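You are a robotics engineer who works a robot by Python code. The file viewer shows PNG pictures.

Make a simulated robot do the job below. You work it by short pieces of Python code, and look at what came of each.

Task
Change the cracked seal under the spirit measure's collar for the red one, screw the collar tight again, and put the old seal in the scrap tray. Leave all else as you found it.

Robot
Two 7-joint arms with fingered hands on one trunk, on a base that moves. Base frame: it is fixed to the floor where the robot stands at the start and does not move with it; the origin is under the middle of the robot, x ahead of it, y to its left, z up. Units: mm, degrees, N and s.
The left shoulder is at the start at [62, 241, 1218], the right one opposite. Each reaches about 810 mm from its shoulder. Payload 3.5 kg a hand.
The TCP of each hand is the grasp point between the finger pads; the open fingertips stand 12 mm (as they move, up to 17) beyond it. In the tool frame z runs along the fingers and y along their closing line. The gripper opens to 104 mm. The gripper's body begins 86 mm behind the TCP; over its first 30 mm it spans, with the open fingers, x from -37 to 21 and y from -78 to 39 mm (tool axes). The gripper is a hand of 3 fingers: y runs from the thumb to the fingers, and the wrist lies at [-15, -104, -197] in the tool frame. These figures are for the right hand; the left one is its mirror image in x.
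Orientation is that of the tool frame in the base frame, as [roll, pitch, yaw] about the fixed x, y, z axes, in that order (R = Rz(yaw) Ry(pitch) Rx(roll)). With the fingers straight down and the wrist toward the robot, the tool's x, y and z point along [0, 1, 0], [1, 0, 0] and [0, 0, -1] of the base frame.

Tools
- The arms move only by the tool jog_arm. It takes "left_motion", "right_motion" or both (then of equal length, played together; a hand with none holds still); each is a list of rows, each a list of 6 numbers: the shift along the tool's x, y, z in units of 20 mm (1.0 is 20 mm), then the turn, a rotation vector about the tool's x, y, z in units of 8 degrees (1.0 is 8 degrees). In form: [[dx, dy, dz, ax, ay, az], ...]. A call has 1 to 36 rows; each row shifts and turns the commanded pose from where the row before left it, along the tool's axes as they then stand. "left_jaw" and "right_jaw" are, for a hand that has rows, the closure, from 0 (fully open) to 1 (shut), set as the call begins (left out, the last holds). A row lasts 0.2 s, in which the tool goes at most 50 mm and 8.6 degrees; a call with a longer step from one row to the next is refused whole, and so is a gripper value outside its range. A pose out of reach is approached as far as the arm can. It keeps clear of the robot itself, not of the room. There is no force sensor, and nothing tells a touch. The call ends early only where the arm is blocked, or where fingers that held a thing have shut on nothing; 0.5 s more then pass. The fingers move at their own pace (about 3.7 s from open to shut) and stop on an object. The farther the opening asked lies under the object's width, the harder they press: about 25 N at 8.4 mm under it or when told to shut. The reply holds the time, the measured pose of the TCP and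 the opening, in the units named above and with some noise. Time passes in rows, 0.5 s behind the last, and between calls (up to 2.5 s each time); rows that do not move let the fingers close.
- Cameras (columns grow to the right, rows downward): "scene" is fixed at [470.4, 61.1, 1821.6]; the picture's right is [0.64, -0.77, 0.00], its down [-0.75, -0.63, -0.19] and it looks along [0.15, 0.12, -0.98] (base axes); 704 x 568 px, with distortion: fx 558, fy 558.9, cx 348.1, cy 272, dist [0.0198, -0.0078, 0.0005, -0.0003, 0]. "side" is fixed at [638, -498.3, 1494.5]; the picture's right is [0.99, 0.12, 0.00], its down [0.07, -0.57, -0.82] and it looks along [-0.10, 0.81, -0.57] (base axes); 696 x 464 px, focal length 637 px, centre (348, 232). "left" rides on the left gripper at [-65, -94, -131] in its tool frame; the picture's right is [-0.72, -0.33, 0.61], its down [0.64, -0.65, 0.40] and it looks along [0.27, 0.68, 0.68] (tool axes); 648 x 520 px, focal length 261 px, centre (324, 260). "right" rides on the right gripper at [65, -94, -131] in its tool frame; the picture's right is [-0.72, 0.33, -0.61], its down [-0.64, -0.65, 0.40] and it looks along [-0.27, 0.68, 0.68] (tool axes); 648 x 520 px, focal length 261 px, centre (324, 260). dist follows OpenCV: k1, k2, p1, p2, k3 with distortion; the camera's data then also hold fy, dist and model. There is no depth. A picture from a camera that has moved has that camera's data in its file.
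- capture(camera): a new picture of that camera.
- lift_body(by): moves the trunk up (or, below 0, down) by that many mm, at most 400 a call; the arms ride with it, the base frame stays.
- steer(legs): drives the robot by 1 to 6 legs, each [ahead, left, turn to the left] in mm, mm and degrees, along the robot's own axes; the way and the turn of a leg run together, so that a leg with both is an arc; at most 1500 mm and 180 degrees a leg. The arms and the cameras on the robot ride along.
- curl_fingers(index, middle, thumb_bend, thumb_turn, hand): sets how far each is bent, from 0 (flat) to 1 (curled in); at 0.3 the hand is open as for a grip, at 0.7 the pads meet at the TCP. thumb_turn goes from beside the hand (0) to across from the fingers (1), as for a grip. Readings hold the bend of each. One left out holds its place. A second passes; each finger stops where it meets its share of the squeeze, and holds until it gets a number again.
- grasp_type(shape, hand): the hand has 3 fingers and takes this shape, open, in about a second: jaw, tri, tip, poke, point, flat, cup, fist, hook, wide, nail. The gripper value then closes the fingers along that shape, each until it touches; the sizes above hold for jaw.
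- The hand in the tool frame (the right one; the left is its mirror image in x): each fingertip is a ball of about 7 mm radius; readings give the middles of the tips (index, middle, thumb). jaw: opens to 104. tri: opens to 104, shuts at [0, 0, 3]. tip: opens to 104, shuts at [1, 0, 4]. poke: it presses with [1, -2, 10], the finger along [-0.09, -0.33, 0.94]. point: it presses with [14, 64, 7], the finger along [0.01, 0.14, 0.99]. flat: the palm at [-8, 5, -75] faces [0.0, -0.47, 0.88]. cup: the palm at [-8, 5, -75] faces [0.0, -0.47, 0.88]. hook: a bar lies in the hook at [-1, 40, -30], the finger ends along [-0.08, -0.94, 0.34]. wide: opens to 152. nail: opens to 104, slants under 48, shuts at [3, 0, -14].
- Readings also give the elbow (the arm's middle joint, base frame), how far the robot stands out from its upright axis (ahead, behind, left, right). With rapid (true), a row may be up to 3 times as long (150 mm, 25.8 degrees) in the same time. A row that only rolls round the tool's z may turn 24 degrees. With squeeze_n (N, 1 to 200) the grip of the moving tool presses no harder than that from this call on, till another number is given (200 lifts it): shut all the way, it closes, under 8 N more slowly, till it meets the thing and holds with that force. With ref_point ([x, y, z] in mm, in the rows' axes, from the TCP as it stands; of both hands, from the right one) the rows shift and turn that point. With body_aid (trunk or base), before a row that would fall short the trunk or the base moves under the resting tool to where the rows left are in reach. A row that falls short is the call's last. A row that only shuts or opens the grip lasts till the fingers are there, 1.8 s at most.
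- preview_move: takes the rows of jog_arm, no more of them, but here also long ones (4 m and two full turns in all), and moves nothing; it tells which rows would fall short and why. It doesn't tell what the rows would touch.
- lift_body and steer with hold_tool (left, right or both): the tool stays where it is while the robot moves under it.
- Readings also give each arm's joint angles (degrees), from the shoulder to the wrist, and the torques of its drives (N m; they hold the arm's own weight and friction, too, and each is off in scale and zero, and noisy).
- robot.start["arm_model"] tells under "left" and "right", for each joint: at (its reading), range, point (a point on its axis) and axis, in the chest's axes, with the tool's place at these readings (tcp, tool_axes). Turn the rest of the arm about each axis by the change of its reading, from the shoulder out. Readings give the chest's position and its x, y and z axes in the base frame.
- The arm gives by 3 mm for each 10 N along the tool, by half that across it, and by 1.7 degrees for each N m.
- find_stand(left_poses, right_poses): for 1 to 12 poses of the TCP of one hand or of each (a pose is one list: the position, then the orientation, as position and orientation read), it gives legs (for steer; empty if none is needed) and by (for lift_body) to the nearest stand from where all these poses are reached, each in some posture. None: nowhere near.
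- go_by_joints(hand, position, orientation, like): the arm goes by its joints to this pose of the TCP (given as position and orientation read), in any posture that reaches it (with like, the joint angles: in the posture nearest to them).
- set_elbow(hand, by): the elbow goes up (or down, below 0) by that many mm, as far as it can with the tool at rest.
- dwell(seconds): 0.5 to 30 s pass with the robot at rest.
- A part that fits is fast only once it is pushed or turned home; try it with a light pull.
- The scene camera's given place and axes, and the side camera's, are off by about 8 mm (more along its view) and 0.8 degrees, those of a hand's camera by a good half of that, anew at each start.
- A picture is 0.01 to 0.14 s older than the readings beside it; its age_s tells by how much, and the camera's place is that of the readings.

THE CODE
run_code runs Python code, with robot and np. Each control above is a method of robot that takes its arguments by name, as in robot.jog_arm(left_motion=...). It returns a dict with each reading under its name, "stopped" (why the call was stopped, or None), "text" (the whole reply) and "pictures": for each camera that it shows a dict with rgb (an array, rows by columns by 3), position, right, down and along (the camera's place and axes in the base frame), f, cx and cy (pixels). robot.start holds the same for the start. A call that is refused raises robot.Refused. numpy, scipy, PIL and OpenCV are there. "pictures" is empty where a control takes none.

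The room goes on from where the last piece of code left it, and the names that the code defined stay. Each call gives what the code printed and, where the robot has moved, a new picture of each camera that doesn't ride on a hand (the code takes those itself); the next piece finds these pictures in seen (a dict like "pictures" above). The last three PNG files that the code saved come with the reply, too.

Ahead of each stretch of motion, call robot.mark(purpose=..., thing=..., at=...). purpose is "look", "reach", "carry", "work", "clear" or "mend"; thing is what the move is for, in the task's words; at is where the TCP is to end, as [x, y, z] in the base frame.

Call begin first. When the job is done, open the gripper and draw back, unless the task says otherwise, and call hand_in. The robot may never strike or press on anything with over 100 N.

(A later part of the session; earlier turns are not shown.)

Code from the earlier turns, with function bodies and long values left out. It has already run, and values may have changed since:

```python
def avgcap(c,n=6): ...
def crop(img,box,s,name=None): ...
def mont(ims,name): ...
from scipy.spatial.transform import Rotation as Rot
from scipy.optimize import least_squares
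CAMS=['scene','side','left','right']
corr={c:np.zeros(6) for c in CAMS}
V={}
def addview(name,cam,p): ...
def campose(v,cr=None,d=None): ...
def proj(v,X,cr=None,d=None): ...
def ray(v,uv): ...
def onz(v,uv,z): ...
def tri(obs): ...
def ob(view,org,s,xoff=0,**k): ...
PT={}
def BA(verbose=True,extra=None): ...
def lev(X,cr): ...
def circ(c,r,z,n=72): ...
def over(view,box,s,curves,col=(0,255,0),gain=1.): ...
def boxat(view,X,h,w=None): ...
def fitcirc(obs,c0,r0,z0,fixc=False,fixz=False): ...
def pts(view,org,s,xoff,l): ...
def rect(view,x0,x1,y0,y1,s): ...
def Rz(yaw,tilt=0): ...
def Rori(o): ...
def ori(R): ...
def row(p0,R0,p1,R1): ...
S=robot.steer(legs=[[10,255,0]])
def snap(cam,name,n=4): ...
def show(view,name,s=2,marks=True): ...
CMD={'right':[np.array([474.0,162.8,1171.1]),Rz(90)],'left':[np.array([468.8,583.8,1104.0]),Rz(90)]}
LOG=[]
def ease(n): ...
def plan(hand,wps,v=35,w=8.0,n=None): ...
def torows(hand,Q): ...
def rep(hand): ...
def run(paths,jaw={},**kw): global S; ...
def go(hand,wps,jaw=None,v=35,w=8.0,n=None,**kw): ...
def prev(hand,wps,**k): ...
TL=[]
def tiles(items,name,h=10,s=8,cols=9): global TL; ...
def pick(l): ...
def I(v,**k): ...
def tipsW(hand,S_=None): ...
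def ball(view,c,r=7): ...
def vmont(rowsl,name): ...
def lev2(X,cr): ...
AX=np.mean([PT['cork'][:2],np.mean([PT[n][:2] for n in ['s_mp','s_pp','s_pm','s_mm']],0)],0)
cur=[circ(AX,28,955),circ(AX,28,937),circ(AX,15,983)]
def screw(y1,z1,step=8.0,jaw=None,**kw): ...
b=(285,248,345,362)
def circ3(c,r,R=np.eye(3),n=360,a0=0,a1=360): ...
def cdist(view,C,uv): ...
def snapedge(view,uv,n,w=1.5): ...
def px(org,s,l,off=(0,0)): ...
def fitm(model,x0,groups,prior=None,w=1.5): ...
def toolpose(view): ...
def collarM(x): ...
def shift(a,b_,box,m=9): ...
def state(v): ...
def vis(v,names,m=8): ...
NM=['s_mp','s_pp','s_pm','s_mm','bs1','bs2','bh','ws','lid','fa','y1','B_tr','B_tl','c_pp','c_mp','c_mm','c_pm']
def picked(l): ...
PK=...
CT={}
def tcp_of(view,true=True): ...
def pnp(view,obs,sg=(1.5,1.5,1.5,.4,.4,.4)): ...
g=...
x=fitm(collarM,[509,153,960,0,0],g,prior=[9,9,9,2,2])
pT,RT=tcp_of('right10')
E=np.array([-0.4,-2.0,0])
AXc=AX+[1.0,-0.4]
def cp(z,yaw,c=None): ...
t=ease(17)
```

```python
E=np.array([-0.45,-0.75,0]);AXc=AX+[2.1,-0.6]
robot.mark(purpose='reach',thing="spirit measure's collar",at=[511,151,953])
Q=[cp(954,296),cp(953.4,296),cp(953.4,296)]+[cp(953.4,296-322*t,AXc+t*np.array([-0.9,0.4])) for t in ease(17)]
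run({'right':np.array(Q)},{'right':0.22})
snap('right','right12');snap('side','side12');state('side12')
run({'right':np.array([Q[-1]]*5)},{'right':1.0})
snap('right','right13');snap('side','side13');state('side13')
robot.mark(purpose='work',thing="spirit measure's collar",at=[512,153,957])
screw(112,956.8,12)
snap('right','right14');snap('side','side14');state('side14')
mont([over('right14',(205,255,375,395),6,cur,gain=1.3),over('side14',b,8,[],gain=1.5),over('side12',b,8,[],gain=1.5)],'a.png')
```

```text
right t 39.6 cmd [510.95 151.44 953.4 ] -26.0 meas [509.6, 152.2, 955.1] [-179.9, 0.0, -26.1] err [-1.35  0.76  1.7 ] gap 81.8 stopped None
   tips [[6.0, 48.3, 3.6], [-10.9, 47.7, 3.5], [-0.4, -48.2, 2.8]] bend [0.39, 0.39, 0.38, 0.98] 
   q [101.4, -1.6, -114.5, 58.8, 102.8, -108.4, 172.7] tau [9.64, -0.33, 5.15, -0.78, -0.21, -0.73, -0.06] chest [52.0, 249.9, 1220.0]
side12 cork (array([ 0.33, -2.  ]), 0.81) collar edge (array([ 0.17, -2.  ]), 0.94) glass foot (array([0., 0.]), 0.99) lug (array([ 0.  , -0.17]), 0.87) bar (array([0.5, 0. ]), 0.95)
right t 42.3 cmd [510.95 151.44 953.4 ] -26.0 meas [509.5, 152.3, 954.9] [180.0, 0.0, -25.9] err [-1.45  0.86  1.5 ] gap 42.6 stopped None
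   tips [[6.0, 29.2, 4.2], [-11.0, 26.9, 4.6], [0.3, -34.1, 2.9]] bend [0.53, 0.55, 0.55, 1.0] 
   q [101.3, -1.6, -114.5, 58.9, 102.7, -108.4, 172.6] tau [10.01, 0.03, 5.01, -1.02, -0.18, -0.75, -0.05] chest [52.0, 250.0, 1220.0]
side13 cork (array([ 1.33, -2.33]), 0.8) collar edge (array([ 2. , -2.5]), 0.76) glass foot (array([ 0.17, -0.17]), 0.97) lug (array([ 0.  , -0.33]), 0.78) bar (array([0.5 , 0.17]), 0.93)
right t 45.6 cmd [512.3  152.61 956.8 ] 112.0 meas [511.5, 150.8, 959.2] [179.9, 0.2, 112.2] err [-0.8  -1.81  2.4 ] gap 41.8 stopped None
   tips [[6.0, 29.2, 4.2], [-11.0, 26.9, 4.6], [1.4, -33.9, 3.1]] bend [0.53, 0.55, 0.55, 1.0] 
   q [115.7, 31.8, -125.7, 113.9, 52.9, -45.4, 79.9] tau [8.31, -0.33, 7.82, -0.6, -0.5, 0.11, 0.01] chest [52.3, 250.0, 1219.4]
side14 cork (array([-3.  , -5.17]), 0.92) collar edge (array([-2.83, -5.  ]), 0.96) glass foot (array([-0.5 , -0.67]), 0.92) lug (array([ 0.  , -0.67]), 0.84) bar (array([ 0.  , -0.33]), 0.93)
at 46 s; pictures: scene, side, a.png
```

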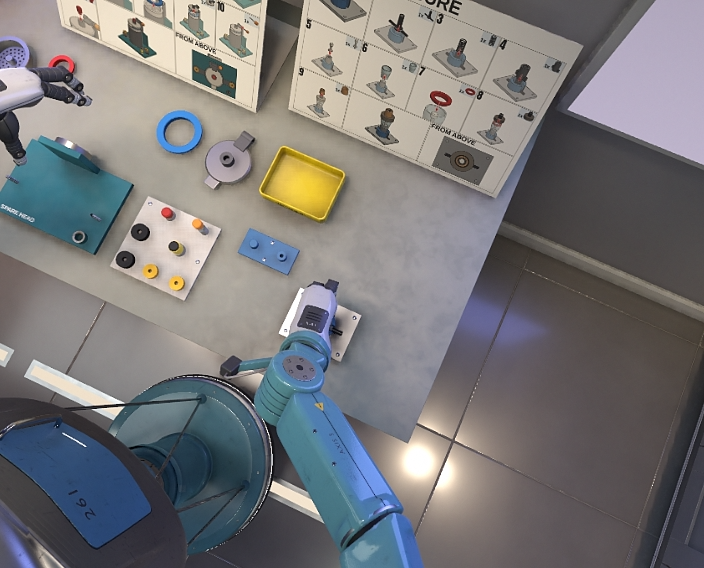

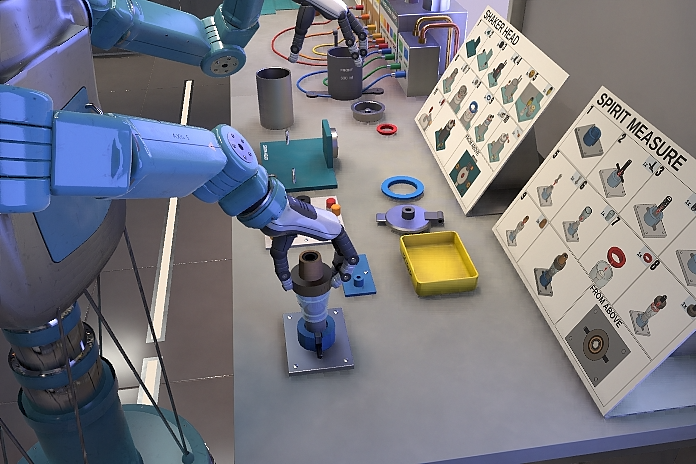

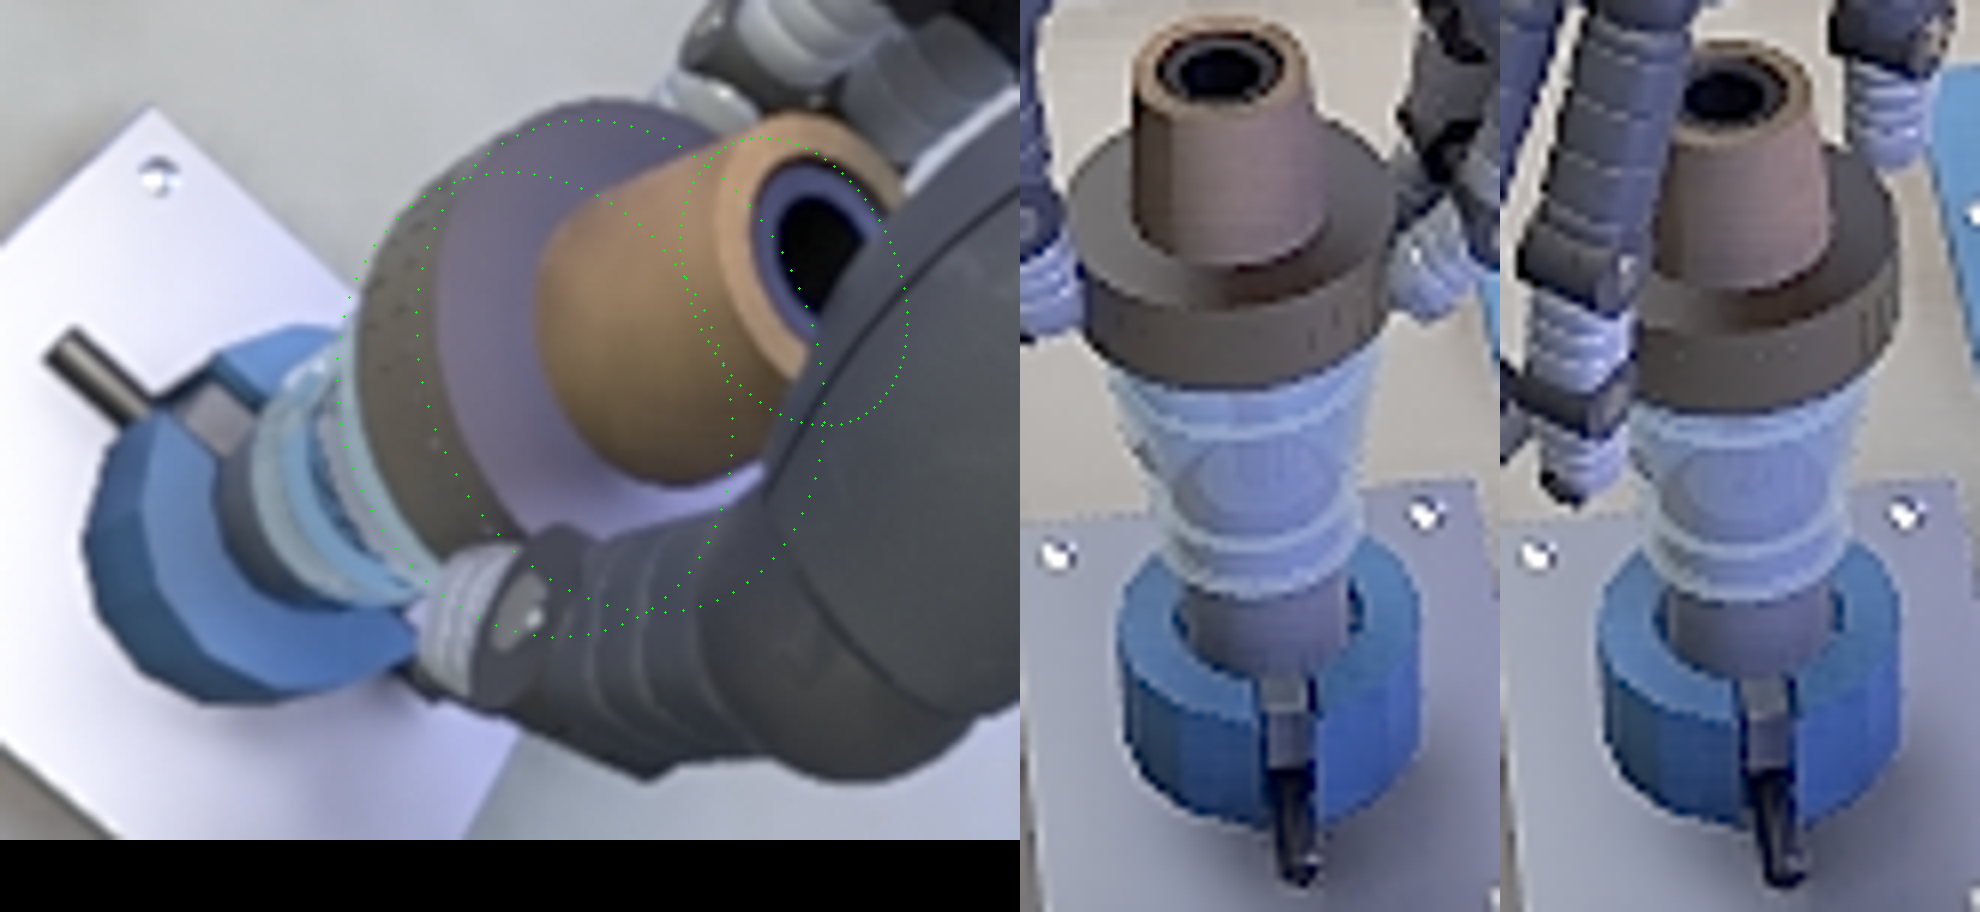

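```python
snap('scene','scene14');snap('left','left14')
it=sum([vis(v,NM) for v in ['right11','right12','right13','right14']],[])
tiles(it,'a.png',h=10,s=8,cols=10)
print(S['text'])
for k in ['side3','side9','side14']: print(k,shift('side0',k,(400,225,480,300),3))
```

```text
time_s: 45.6
left_position: [468.5, 583.9, 1104.6]
left_orientation: [179.9, 0.0, 90.0]
left_finger_gap: 103.5
left_shape: jaw
left_bend: [0.3, 0.3, 0.3, 0.97]
left_fingertips: [[-6.3, 58.9, 3.3], [10.9, 58.3, 3.8], [0.0, -59.3, 2.0]]
left_joint angles: [48.3, 45.2, -3.7, 124.1, 51.7, -115.0, 28.7]
left_joint torques: [9.69, 5.82, 3.11, 1.73, -0.31, 0.33, 0.16]
left_elbow: [233.1, 703.9, 1075.8]
right_position: [511.5, 150.8, 959.2]
right_orientation: [179.9, 0.2, 112.2]
right_finger_gap: 41.8
right_shape: jaw
right_bend: [0.53, 0.55, 0.55, 1.0]
right_fingertips: [[6.0, 29.2, 4.2], [-11.0, 26.9, 4.6], [1.4, -33.9, 3.1]]
right_joint angles: [115.7, 31.8, -125.7, 113.9, 52.9, -45.4, 79.9]
right_joint torques: [8.31, -0.33, 7.82, -0.6, -0.5, 0.11, 0.01]
right_elbow: [330.4, -128.8, 1286.7]
right joints allow a turn about the tool's z of: [140.0, -20.0]
trunk travel left (down, up): [-314.0, 440.0]
robot x, y, heading: [12.0, 249.8, 0.2]
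stands out: [567.0, 240.0, 529.0, 452.0]
chest position: [52.3, 250.0, 1219.4]
chest axes: [[0.9932, 0.0001, -0.1167], [-0.0001, 1.0, 0.0001], [0.1167, -0.0001, 0.9932]]
side3 (array([0., 0.]), 1.0)
side9 (array([0., 0.]), 1.0)
side14 (array([0., 0.]), 1.0)
at 46 s; pictures: a.png
```

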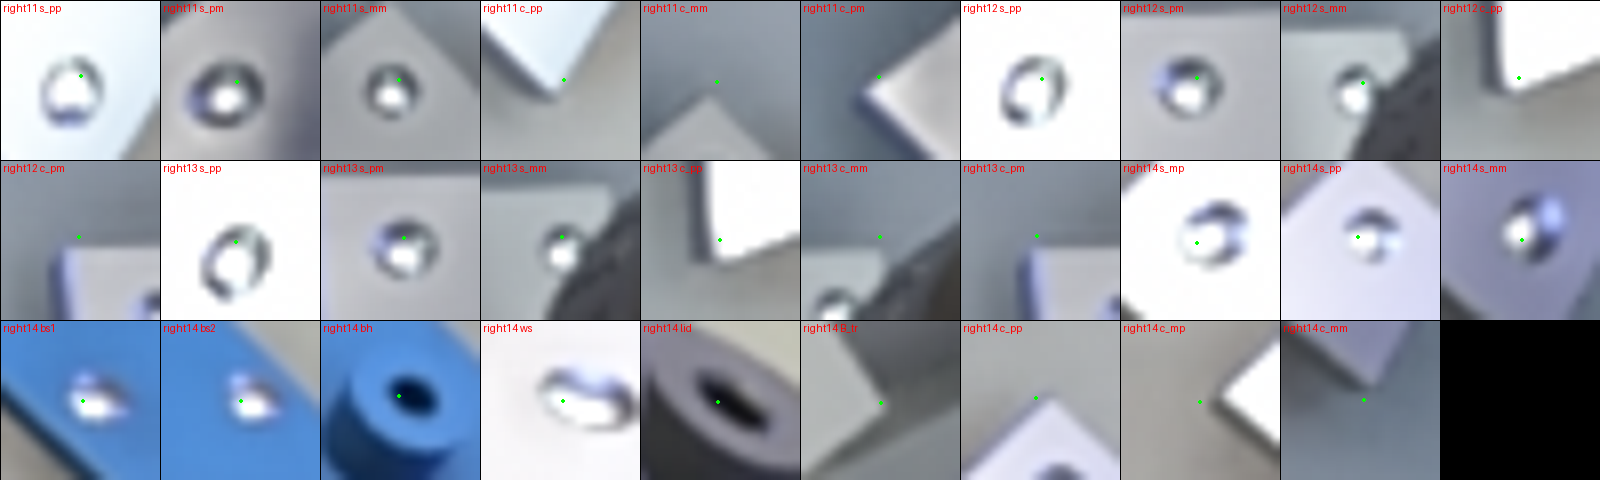

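```python
PK2=picked([(72,92),(225,95),(392,92),(554,93),(709,94),(867,92),(1033,91),(1189,87),(1357,91),(1508,93),(69,249),(236,262),(405,249),(564,250),(717,262),(1036,248),(1215,234),(1373,236),(1533,228),(99,399),(256,398),(414,396),(587,399),(733,402),(889,405),(1053,396),(1220,399)])
for v,ob_ in PK2.items(): pnp(v,ob_)
g=[('right14','top',px((205,255),6,[(436,250),(438,340),(460,425),(505,505),(462,170),(520,118),(610,98),(680,112)])),
('right14','bot',px((205,255),6,[(370,272),(355,350),(364,440),(405,530)])),
('right14','stem',px((205,255),6,[(750,215),(765,172),(808,155),(853,174),(761,280),(790,323)])),
('side14','stem',px((285,248),8,[(1156,69),(1284,67),(1220,29),(1220,106)],(1020,0))),
('side14','bot',px((285,248),8,[(1235,392),(1155,377),(1315,378),(1372,340)],(1020,0)))]
x=fitm(collarM,[507,153,962,0,0],g,prior=[9,9,9,2,2])
pT,RT=tcp_of('right14');print('in tool',RT.T@(x[:3]-pT))
mont([over('right14',(205,255,375,395),6,[c[::5] for c in collarM(x).values()]),over('side14',b,7,[c[::5] for c in collarM(x).values()])],'a.png')
```

```text
right11 true [507.32 149.77 955.74] true-read [-1.   -0.59  0.89] rot [-0.08  0.15  0.06] rms 0.14
right12 true [509.69 150.67 953.58] true-read [-0.51 -0.87  0.63] rot [-0.14  0.04  0.02] rms 0.12
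right13 true [509.29 151.1  953.56] true-read [ 0.11 -1.39 -0.56] rot [-0.2   0.01  0.18] rms 0.11
right14 true [509.09 154.68 956.36] true-read [-1.45  0.73 -0.2 ] rot [-0.12  0.08  0.04] rms 0.21
fit [506.38 154.   962.21  -0.38  -0.37] sd [0.15 0.1  0.2  0.27 0.26] rms px 0.54
in tool [ 0.37 -2.78 -5.84]
at 46 s; pictures: a.png
```

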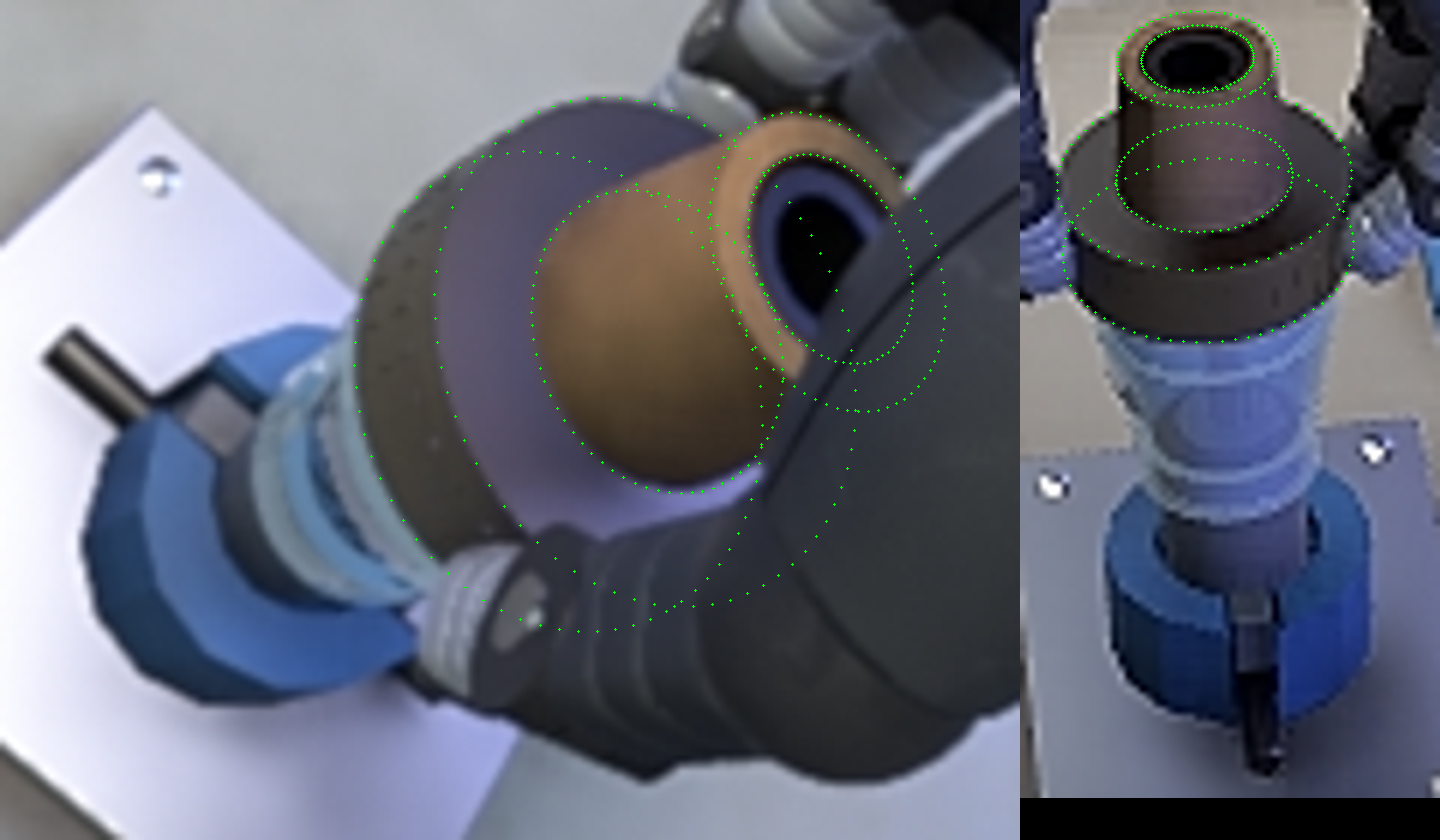

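```python
robot.mark(purpose='carry',thing="spirit measure's collar",at=[516,151,985])
p=CMD['right'][0]+[3.5,-1.2,0]
run({'right':np.array([list(p+[0,0,dz])+[112] for dz in (0,1.5,4.5,9,15,22,28)])})
snap('right','right15');snap('side','side15');state('side15')
b2=(280,228,350,362)
mont([over('right15',(205,255,375,395),6,[],gain=1.3),over('side15',b2,8,[],gain=1.5)],'a.png')
```

```text
right t 47.3 cmd [515.8  151.41 984.8 ] 112.0 meas [514.7, 152.6, 985.9] [-180.0, 0.1, 112.0] err [-1.1   1.19  1.1 ] gap 41.8 stopped None
   tips [[6.0, 29.2, 4.2], [-11.0, 26.9, 4.6], [1.4, -33.9, 3.1]] bend [0.53, 0.55, 0.55, 1.0] 
   q [119.3, 32.5, -124.5, 114.0, 59.0, -45.8, 76.0] tau [8.49, -0.57, 7.51, -1.13, -0.3, 0.25, -0.04] chest [52.1, 250.0, 1219.5]
side15 cork (array([-8.33, -3.17]), 0.43) collar edge (array([ 0.  , -7.83]), 0.92) glass foot (array([0.17, 0.  ]), 0.97) lug (array([0.17, 0.  ]), 0.83) bar (array([ 0.17, -0.17]), 0.96)
at 47 s; pictures: scene, side, a.png
```

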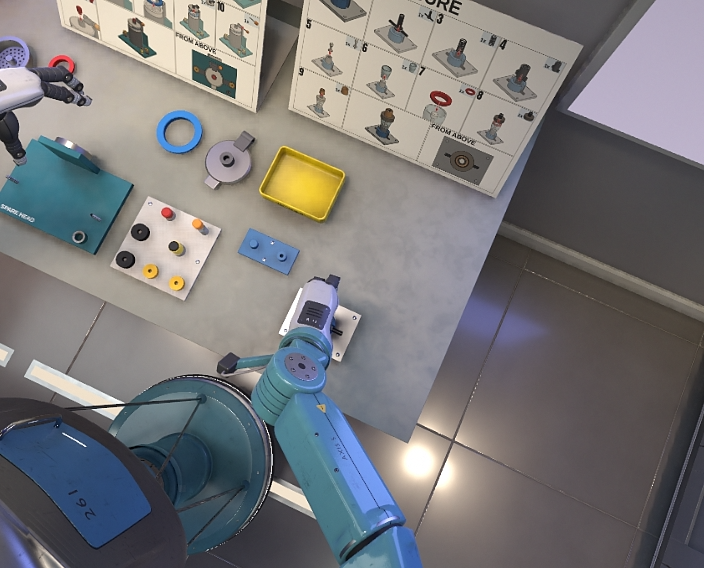

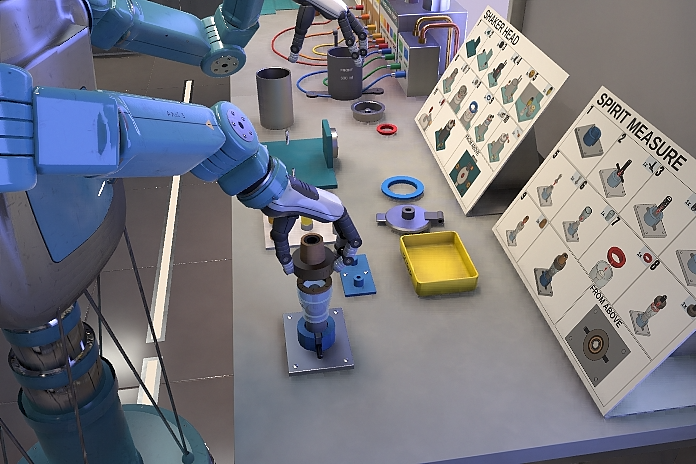

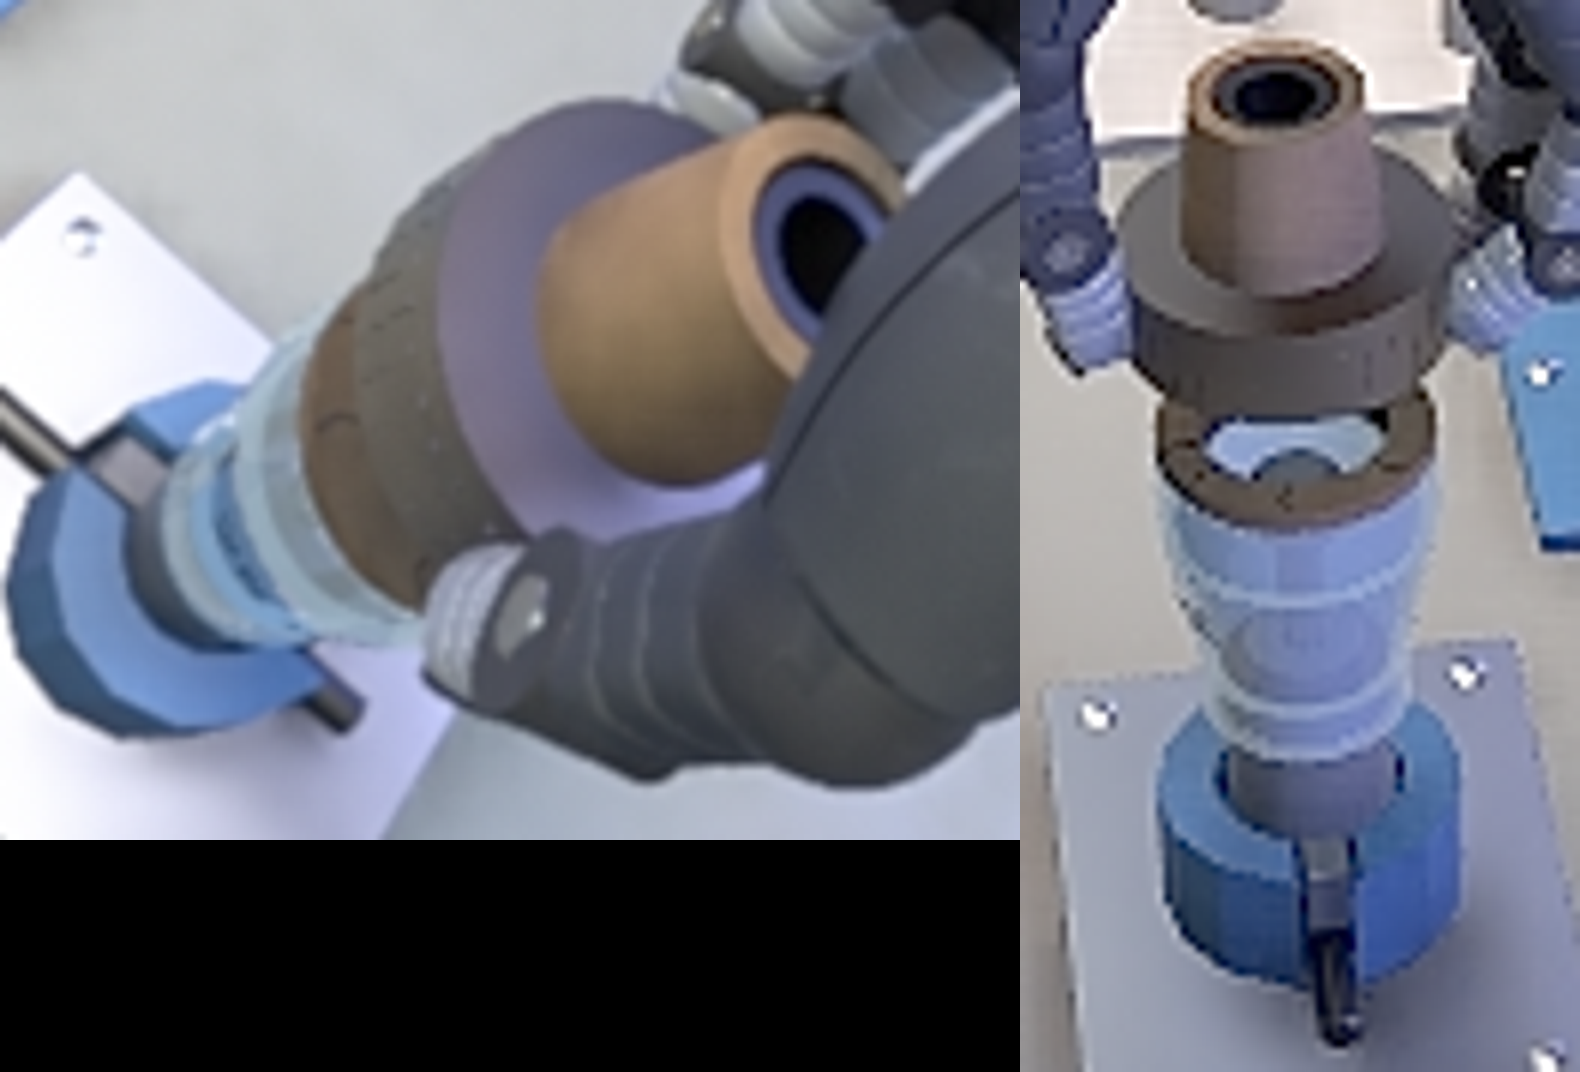

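```python
CMD15=CMD['right'][0].copy()
CMD['left'][0]=np.array([469.4,583.8,1103.7])
QL=plan('left',[(505,200,1035,72),(509.7,152.5,1000,70)],v=42)
QR=plan('right',[(517,80,985,120),(520,-25,950,135)],n=len(QL)-3)
QR=np.vstack([QR,[QR[-1]]*3])
r=robot.preview_move(left_motion=torows('left',QL),right_motion=torows('right',QR));print(r['text'])
if 'every row is in reach' in r['text']:
    robot.mark(purpose='reach',thing='cracked seal',at=[510,152,955])
    run({'left':QL,'right':QR},{'left':0.38})
    for c in CAMS: snap(c,c+'16')
    show('left16','a.png');show('right16','b.png')
    over('side16',(260,215,370,365),7,[],gain=1.3).save('c.png')
```

```text
every row is in reach
left fingertips at the last pose, as now bent (base frame): [[562.0, 126.0, 997.0], [568.0, 142.0, 996.0], [454.0, 172.0, 998.0]]
right fingertips at the last pose, as now bent (base frame): [[535.0, -1.0, 947.0], [546.0, -14.0, 947.0], [494.0, -49.0, 948.0]]
left t 50.3 cmd [ 509.7  152.5 1000. ] 70.0 meas [508.8, 152.1, 1001.7] [-179.9, -0.1, 70.2] err [-0.9 -0.4  1.7] gap 66.4 stopped None
   tips [[-5.7, 39.1, 4.2], [11.2, 39.0, 3.6], [0.7, -40.1, 2.8]] bend [0.45, 0.45, 0.44, 0.99] 
   q [78.1, 0.6, -72.7, 90.1, 37.8, -88.5, 59.7] tau [12.54, -0.37, 5.2, 2.61, -0.68, 0.28, 0.18] chest [51.9, 250.0, 1220.3]
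right t 50.3 cmd [520. -25. 950.] 135.0 meas [520.0, -23.1, 951.1] [179.9, 0.2, 134.8] err [0.  1.9 1.1] gap 41.5 stopped None
   tips [[6.0, 29.2, 4.2], [-11.0, 26.9, 4.6], [0.3, -33.8, 3.3]] bend [0.53, 0.55, 0.55, 1.0] 
   q [110.5, 62.6, -121.4, 102.6, 99.4, -33.3, -11.7] tau [7.25, -2.15, 8.02, -0.04, 0.34, 0.89, -0.02] chest [51.9, 250.0, 1220.3]
at 50 s; pictures: scene, side, a.png, b.png, c.png
```

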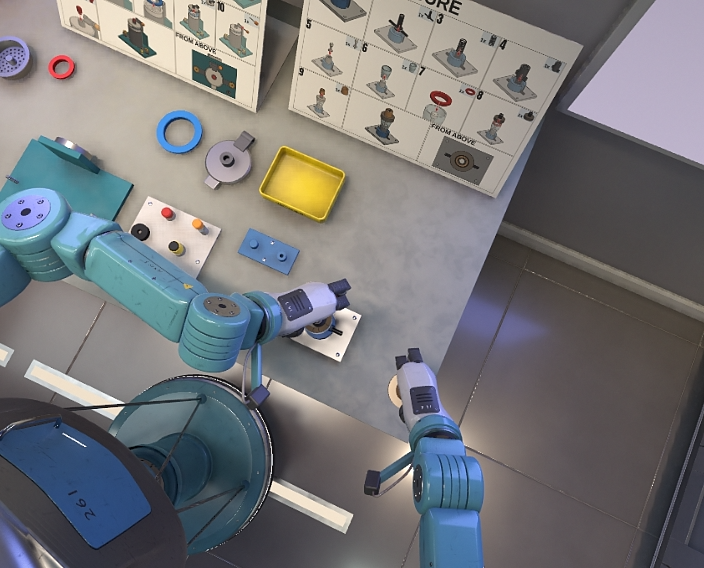

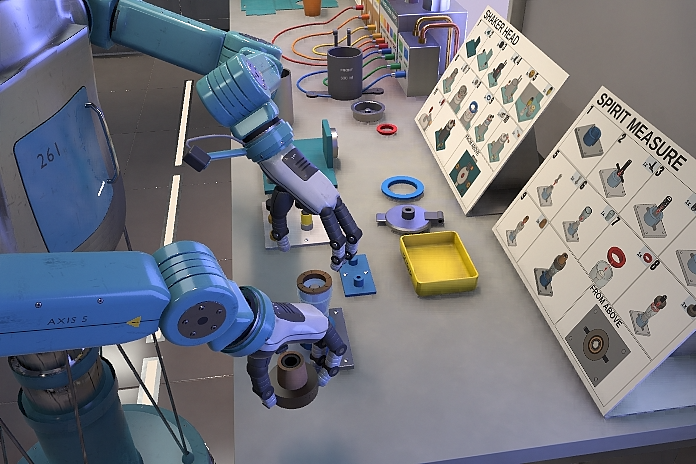

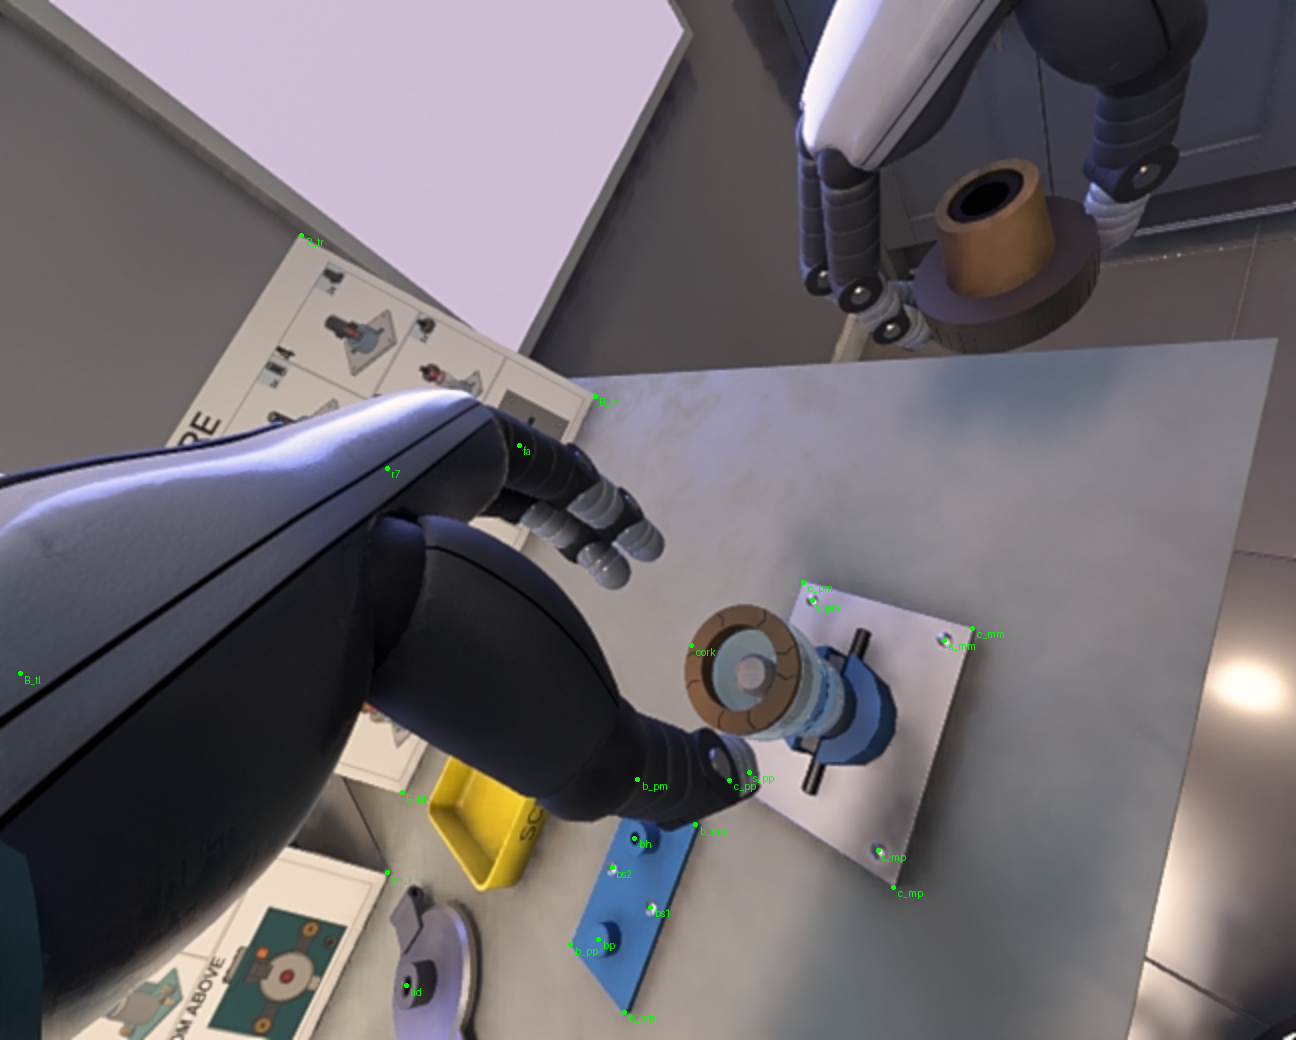

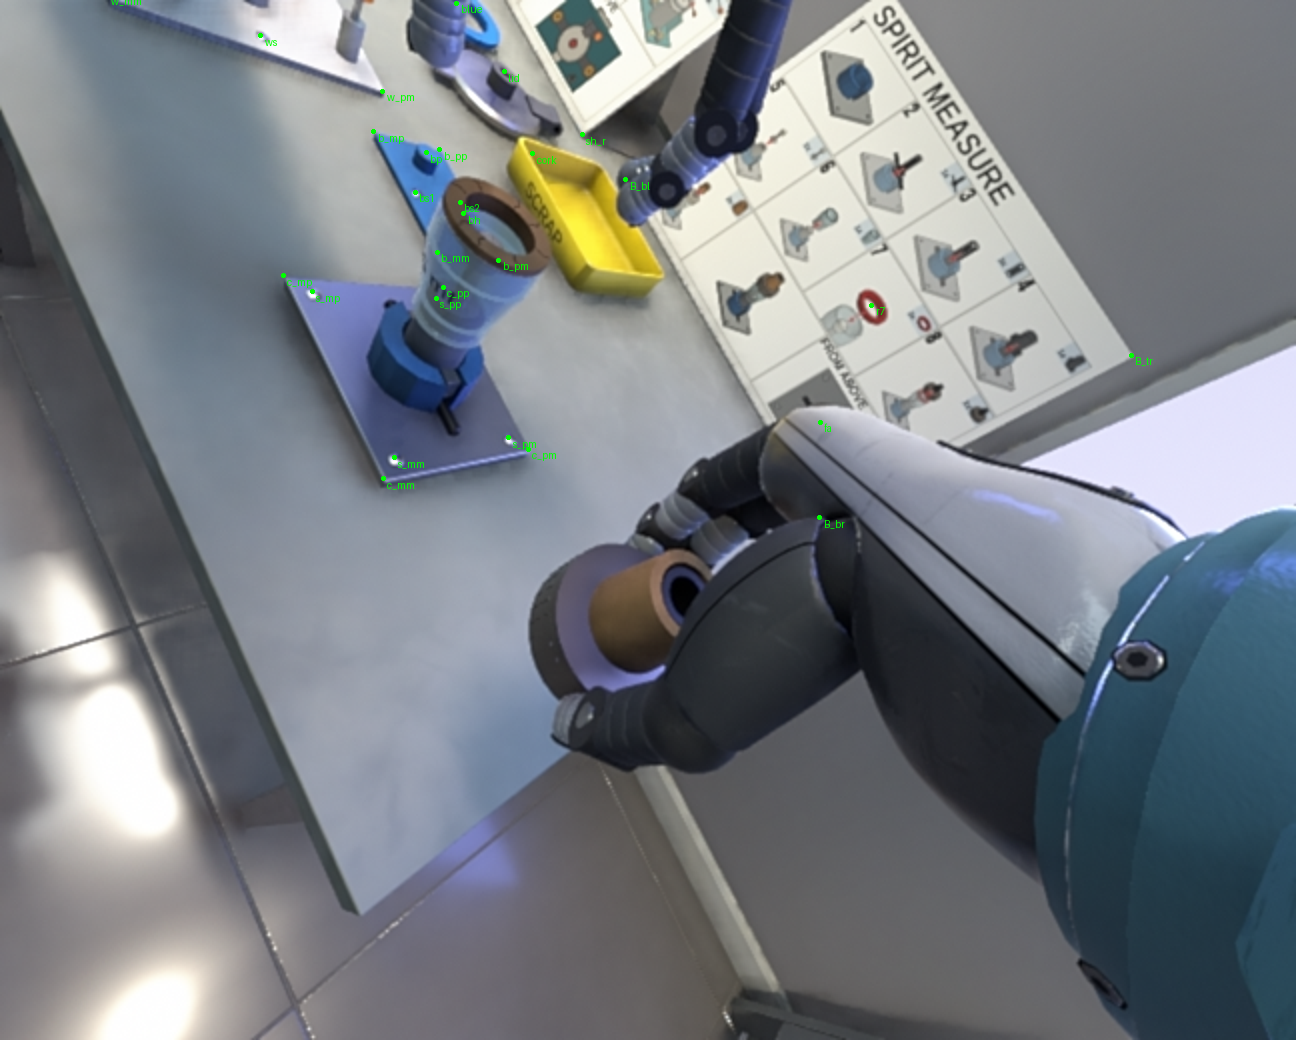

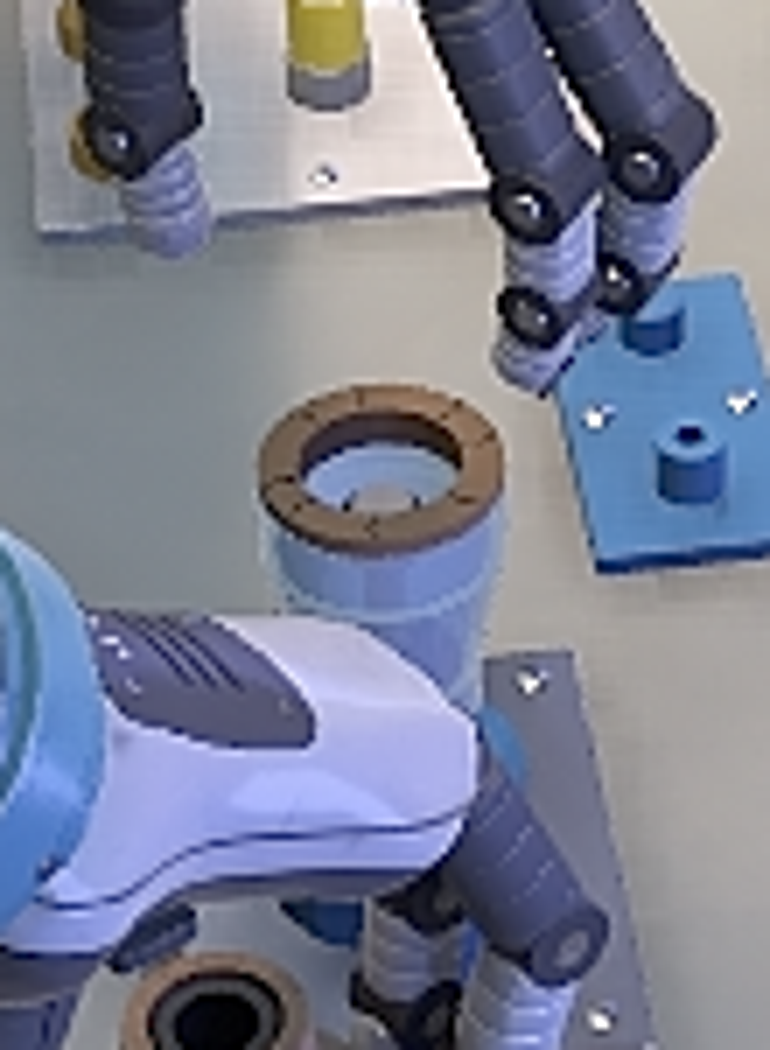

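```python
it=[('left16',n,proj('left16',PT[n])) for n in ['s_pm','s_mm','s_mp','c_pm','c_mm','c_mp','bh','bs1','bs2','lid','B_tr','B_br','sh_r']]+[('right16',n,proj('right16',PT[n])) for n in ['s_pm','s_mm','s_mp','c_pm','c_mm','c_mp','bs1','ws','lid','sh_r','r7','B_tr']]
tiles(it,'a.png',h=10,s=8,cols=9)
mont([over('left16',(330,290,430,380),9,[],gain=1.3),over('right16',(200,75,290,175),9,[],gain=1.3)],'b.png')
T=tipsW('left')
vmont([[over('right16',(190,0,390,125),7,[ball('right16',t) for t in T],gain=1.4)],[over('side16',(265,220,370,280),10,[ball('side16',t) for t in T],gain=1.4),over('left16',(260,230,390,410),3.3,[ball('left16',t) for t in T],gain=1.4)]],'c.png')
```

```text
at 50 s; pictures: a.png, b.png, c.png
```

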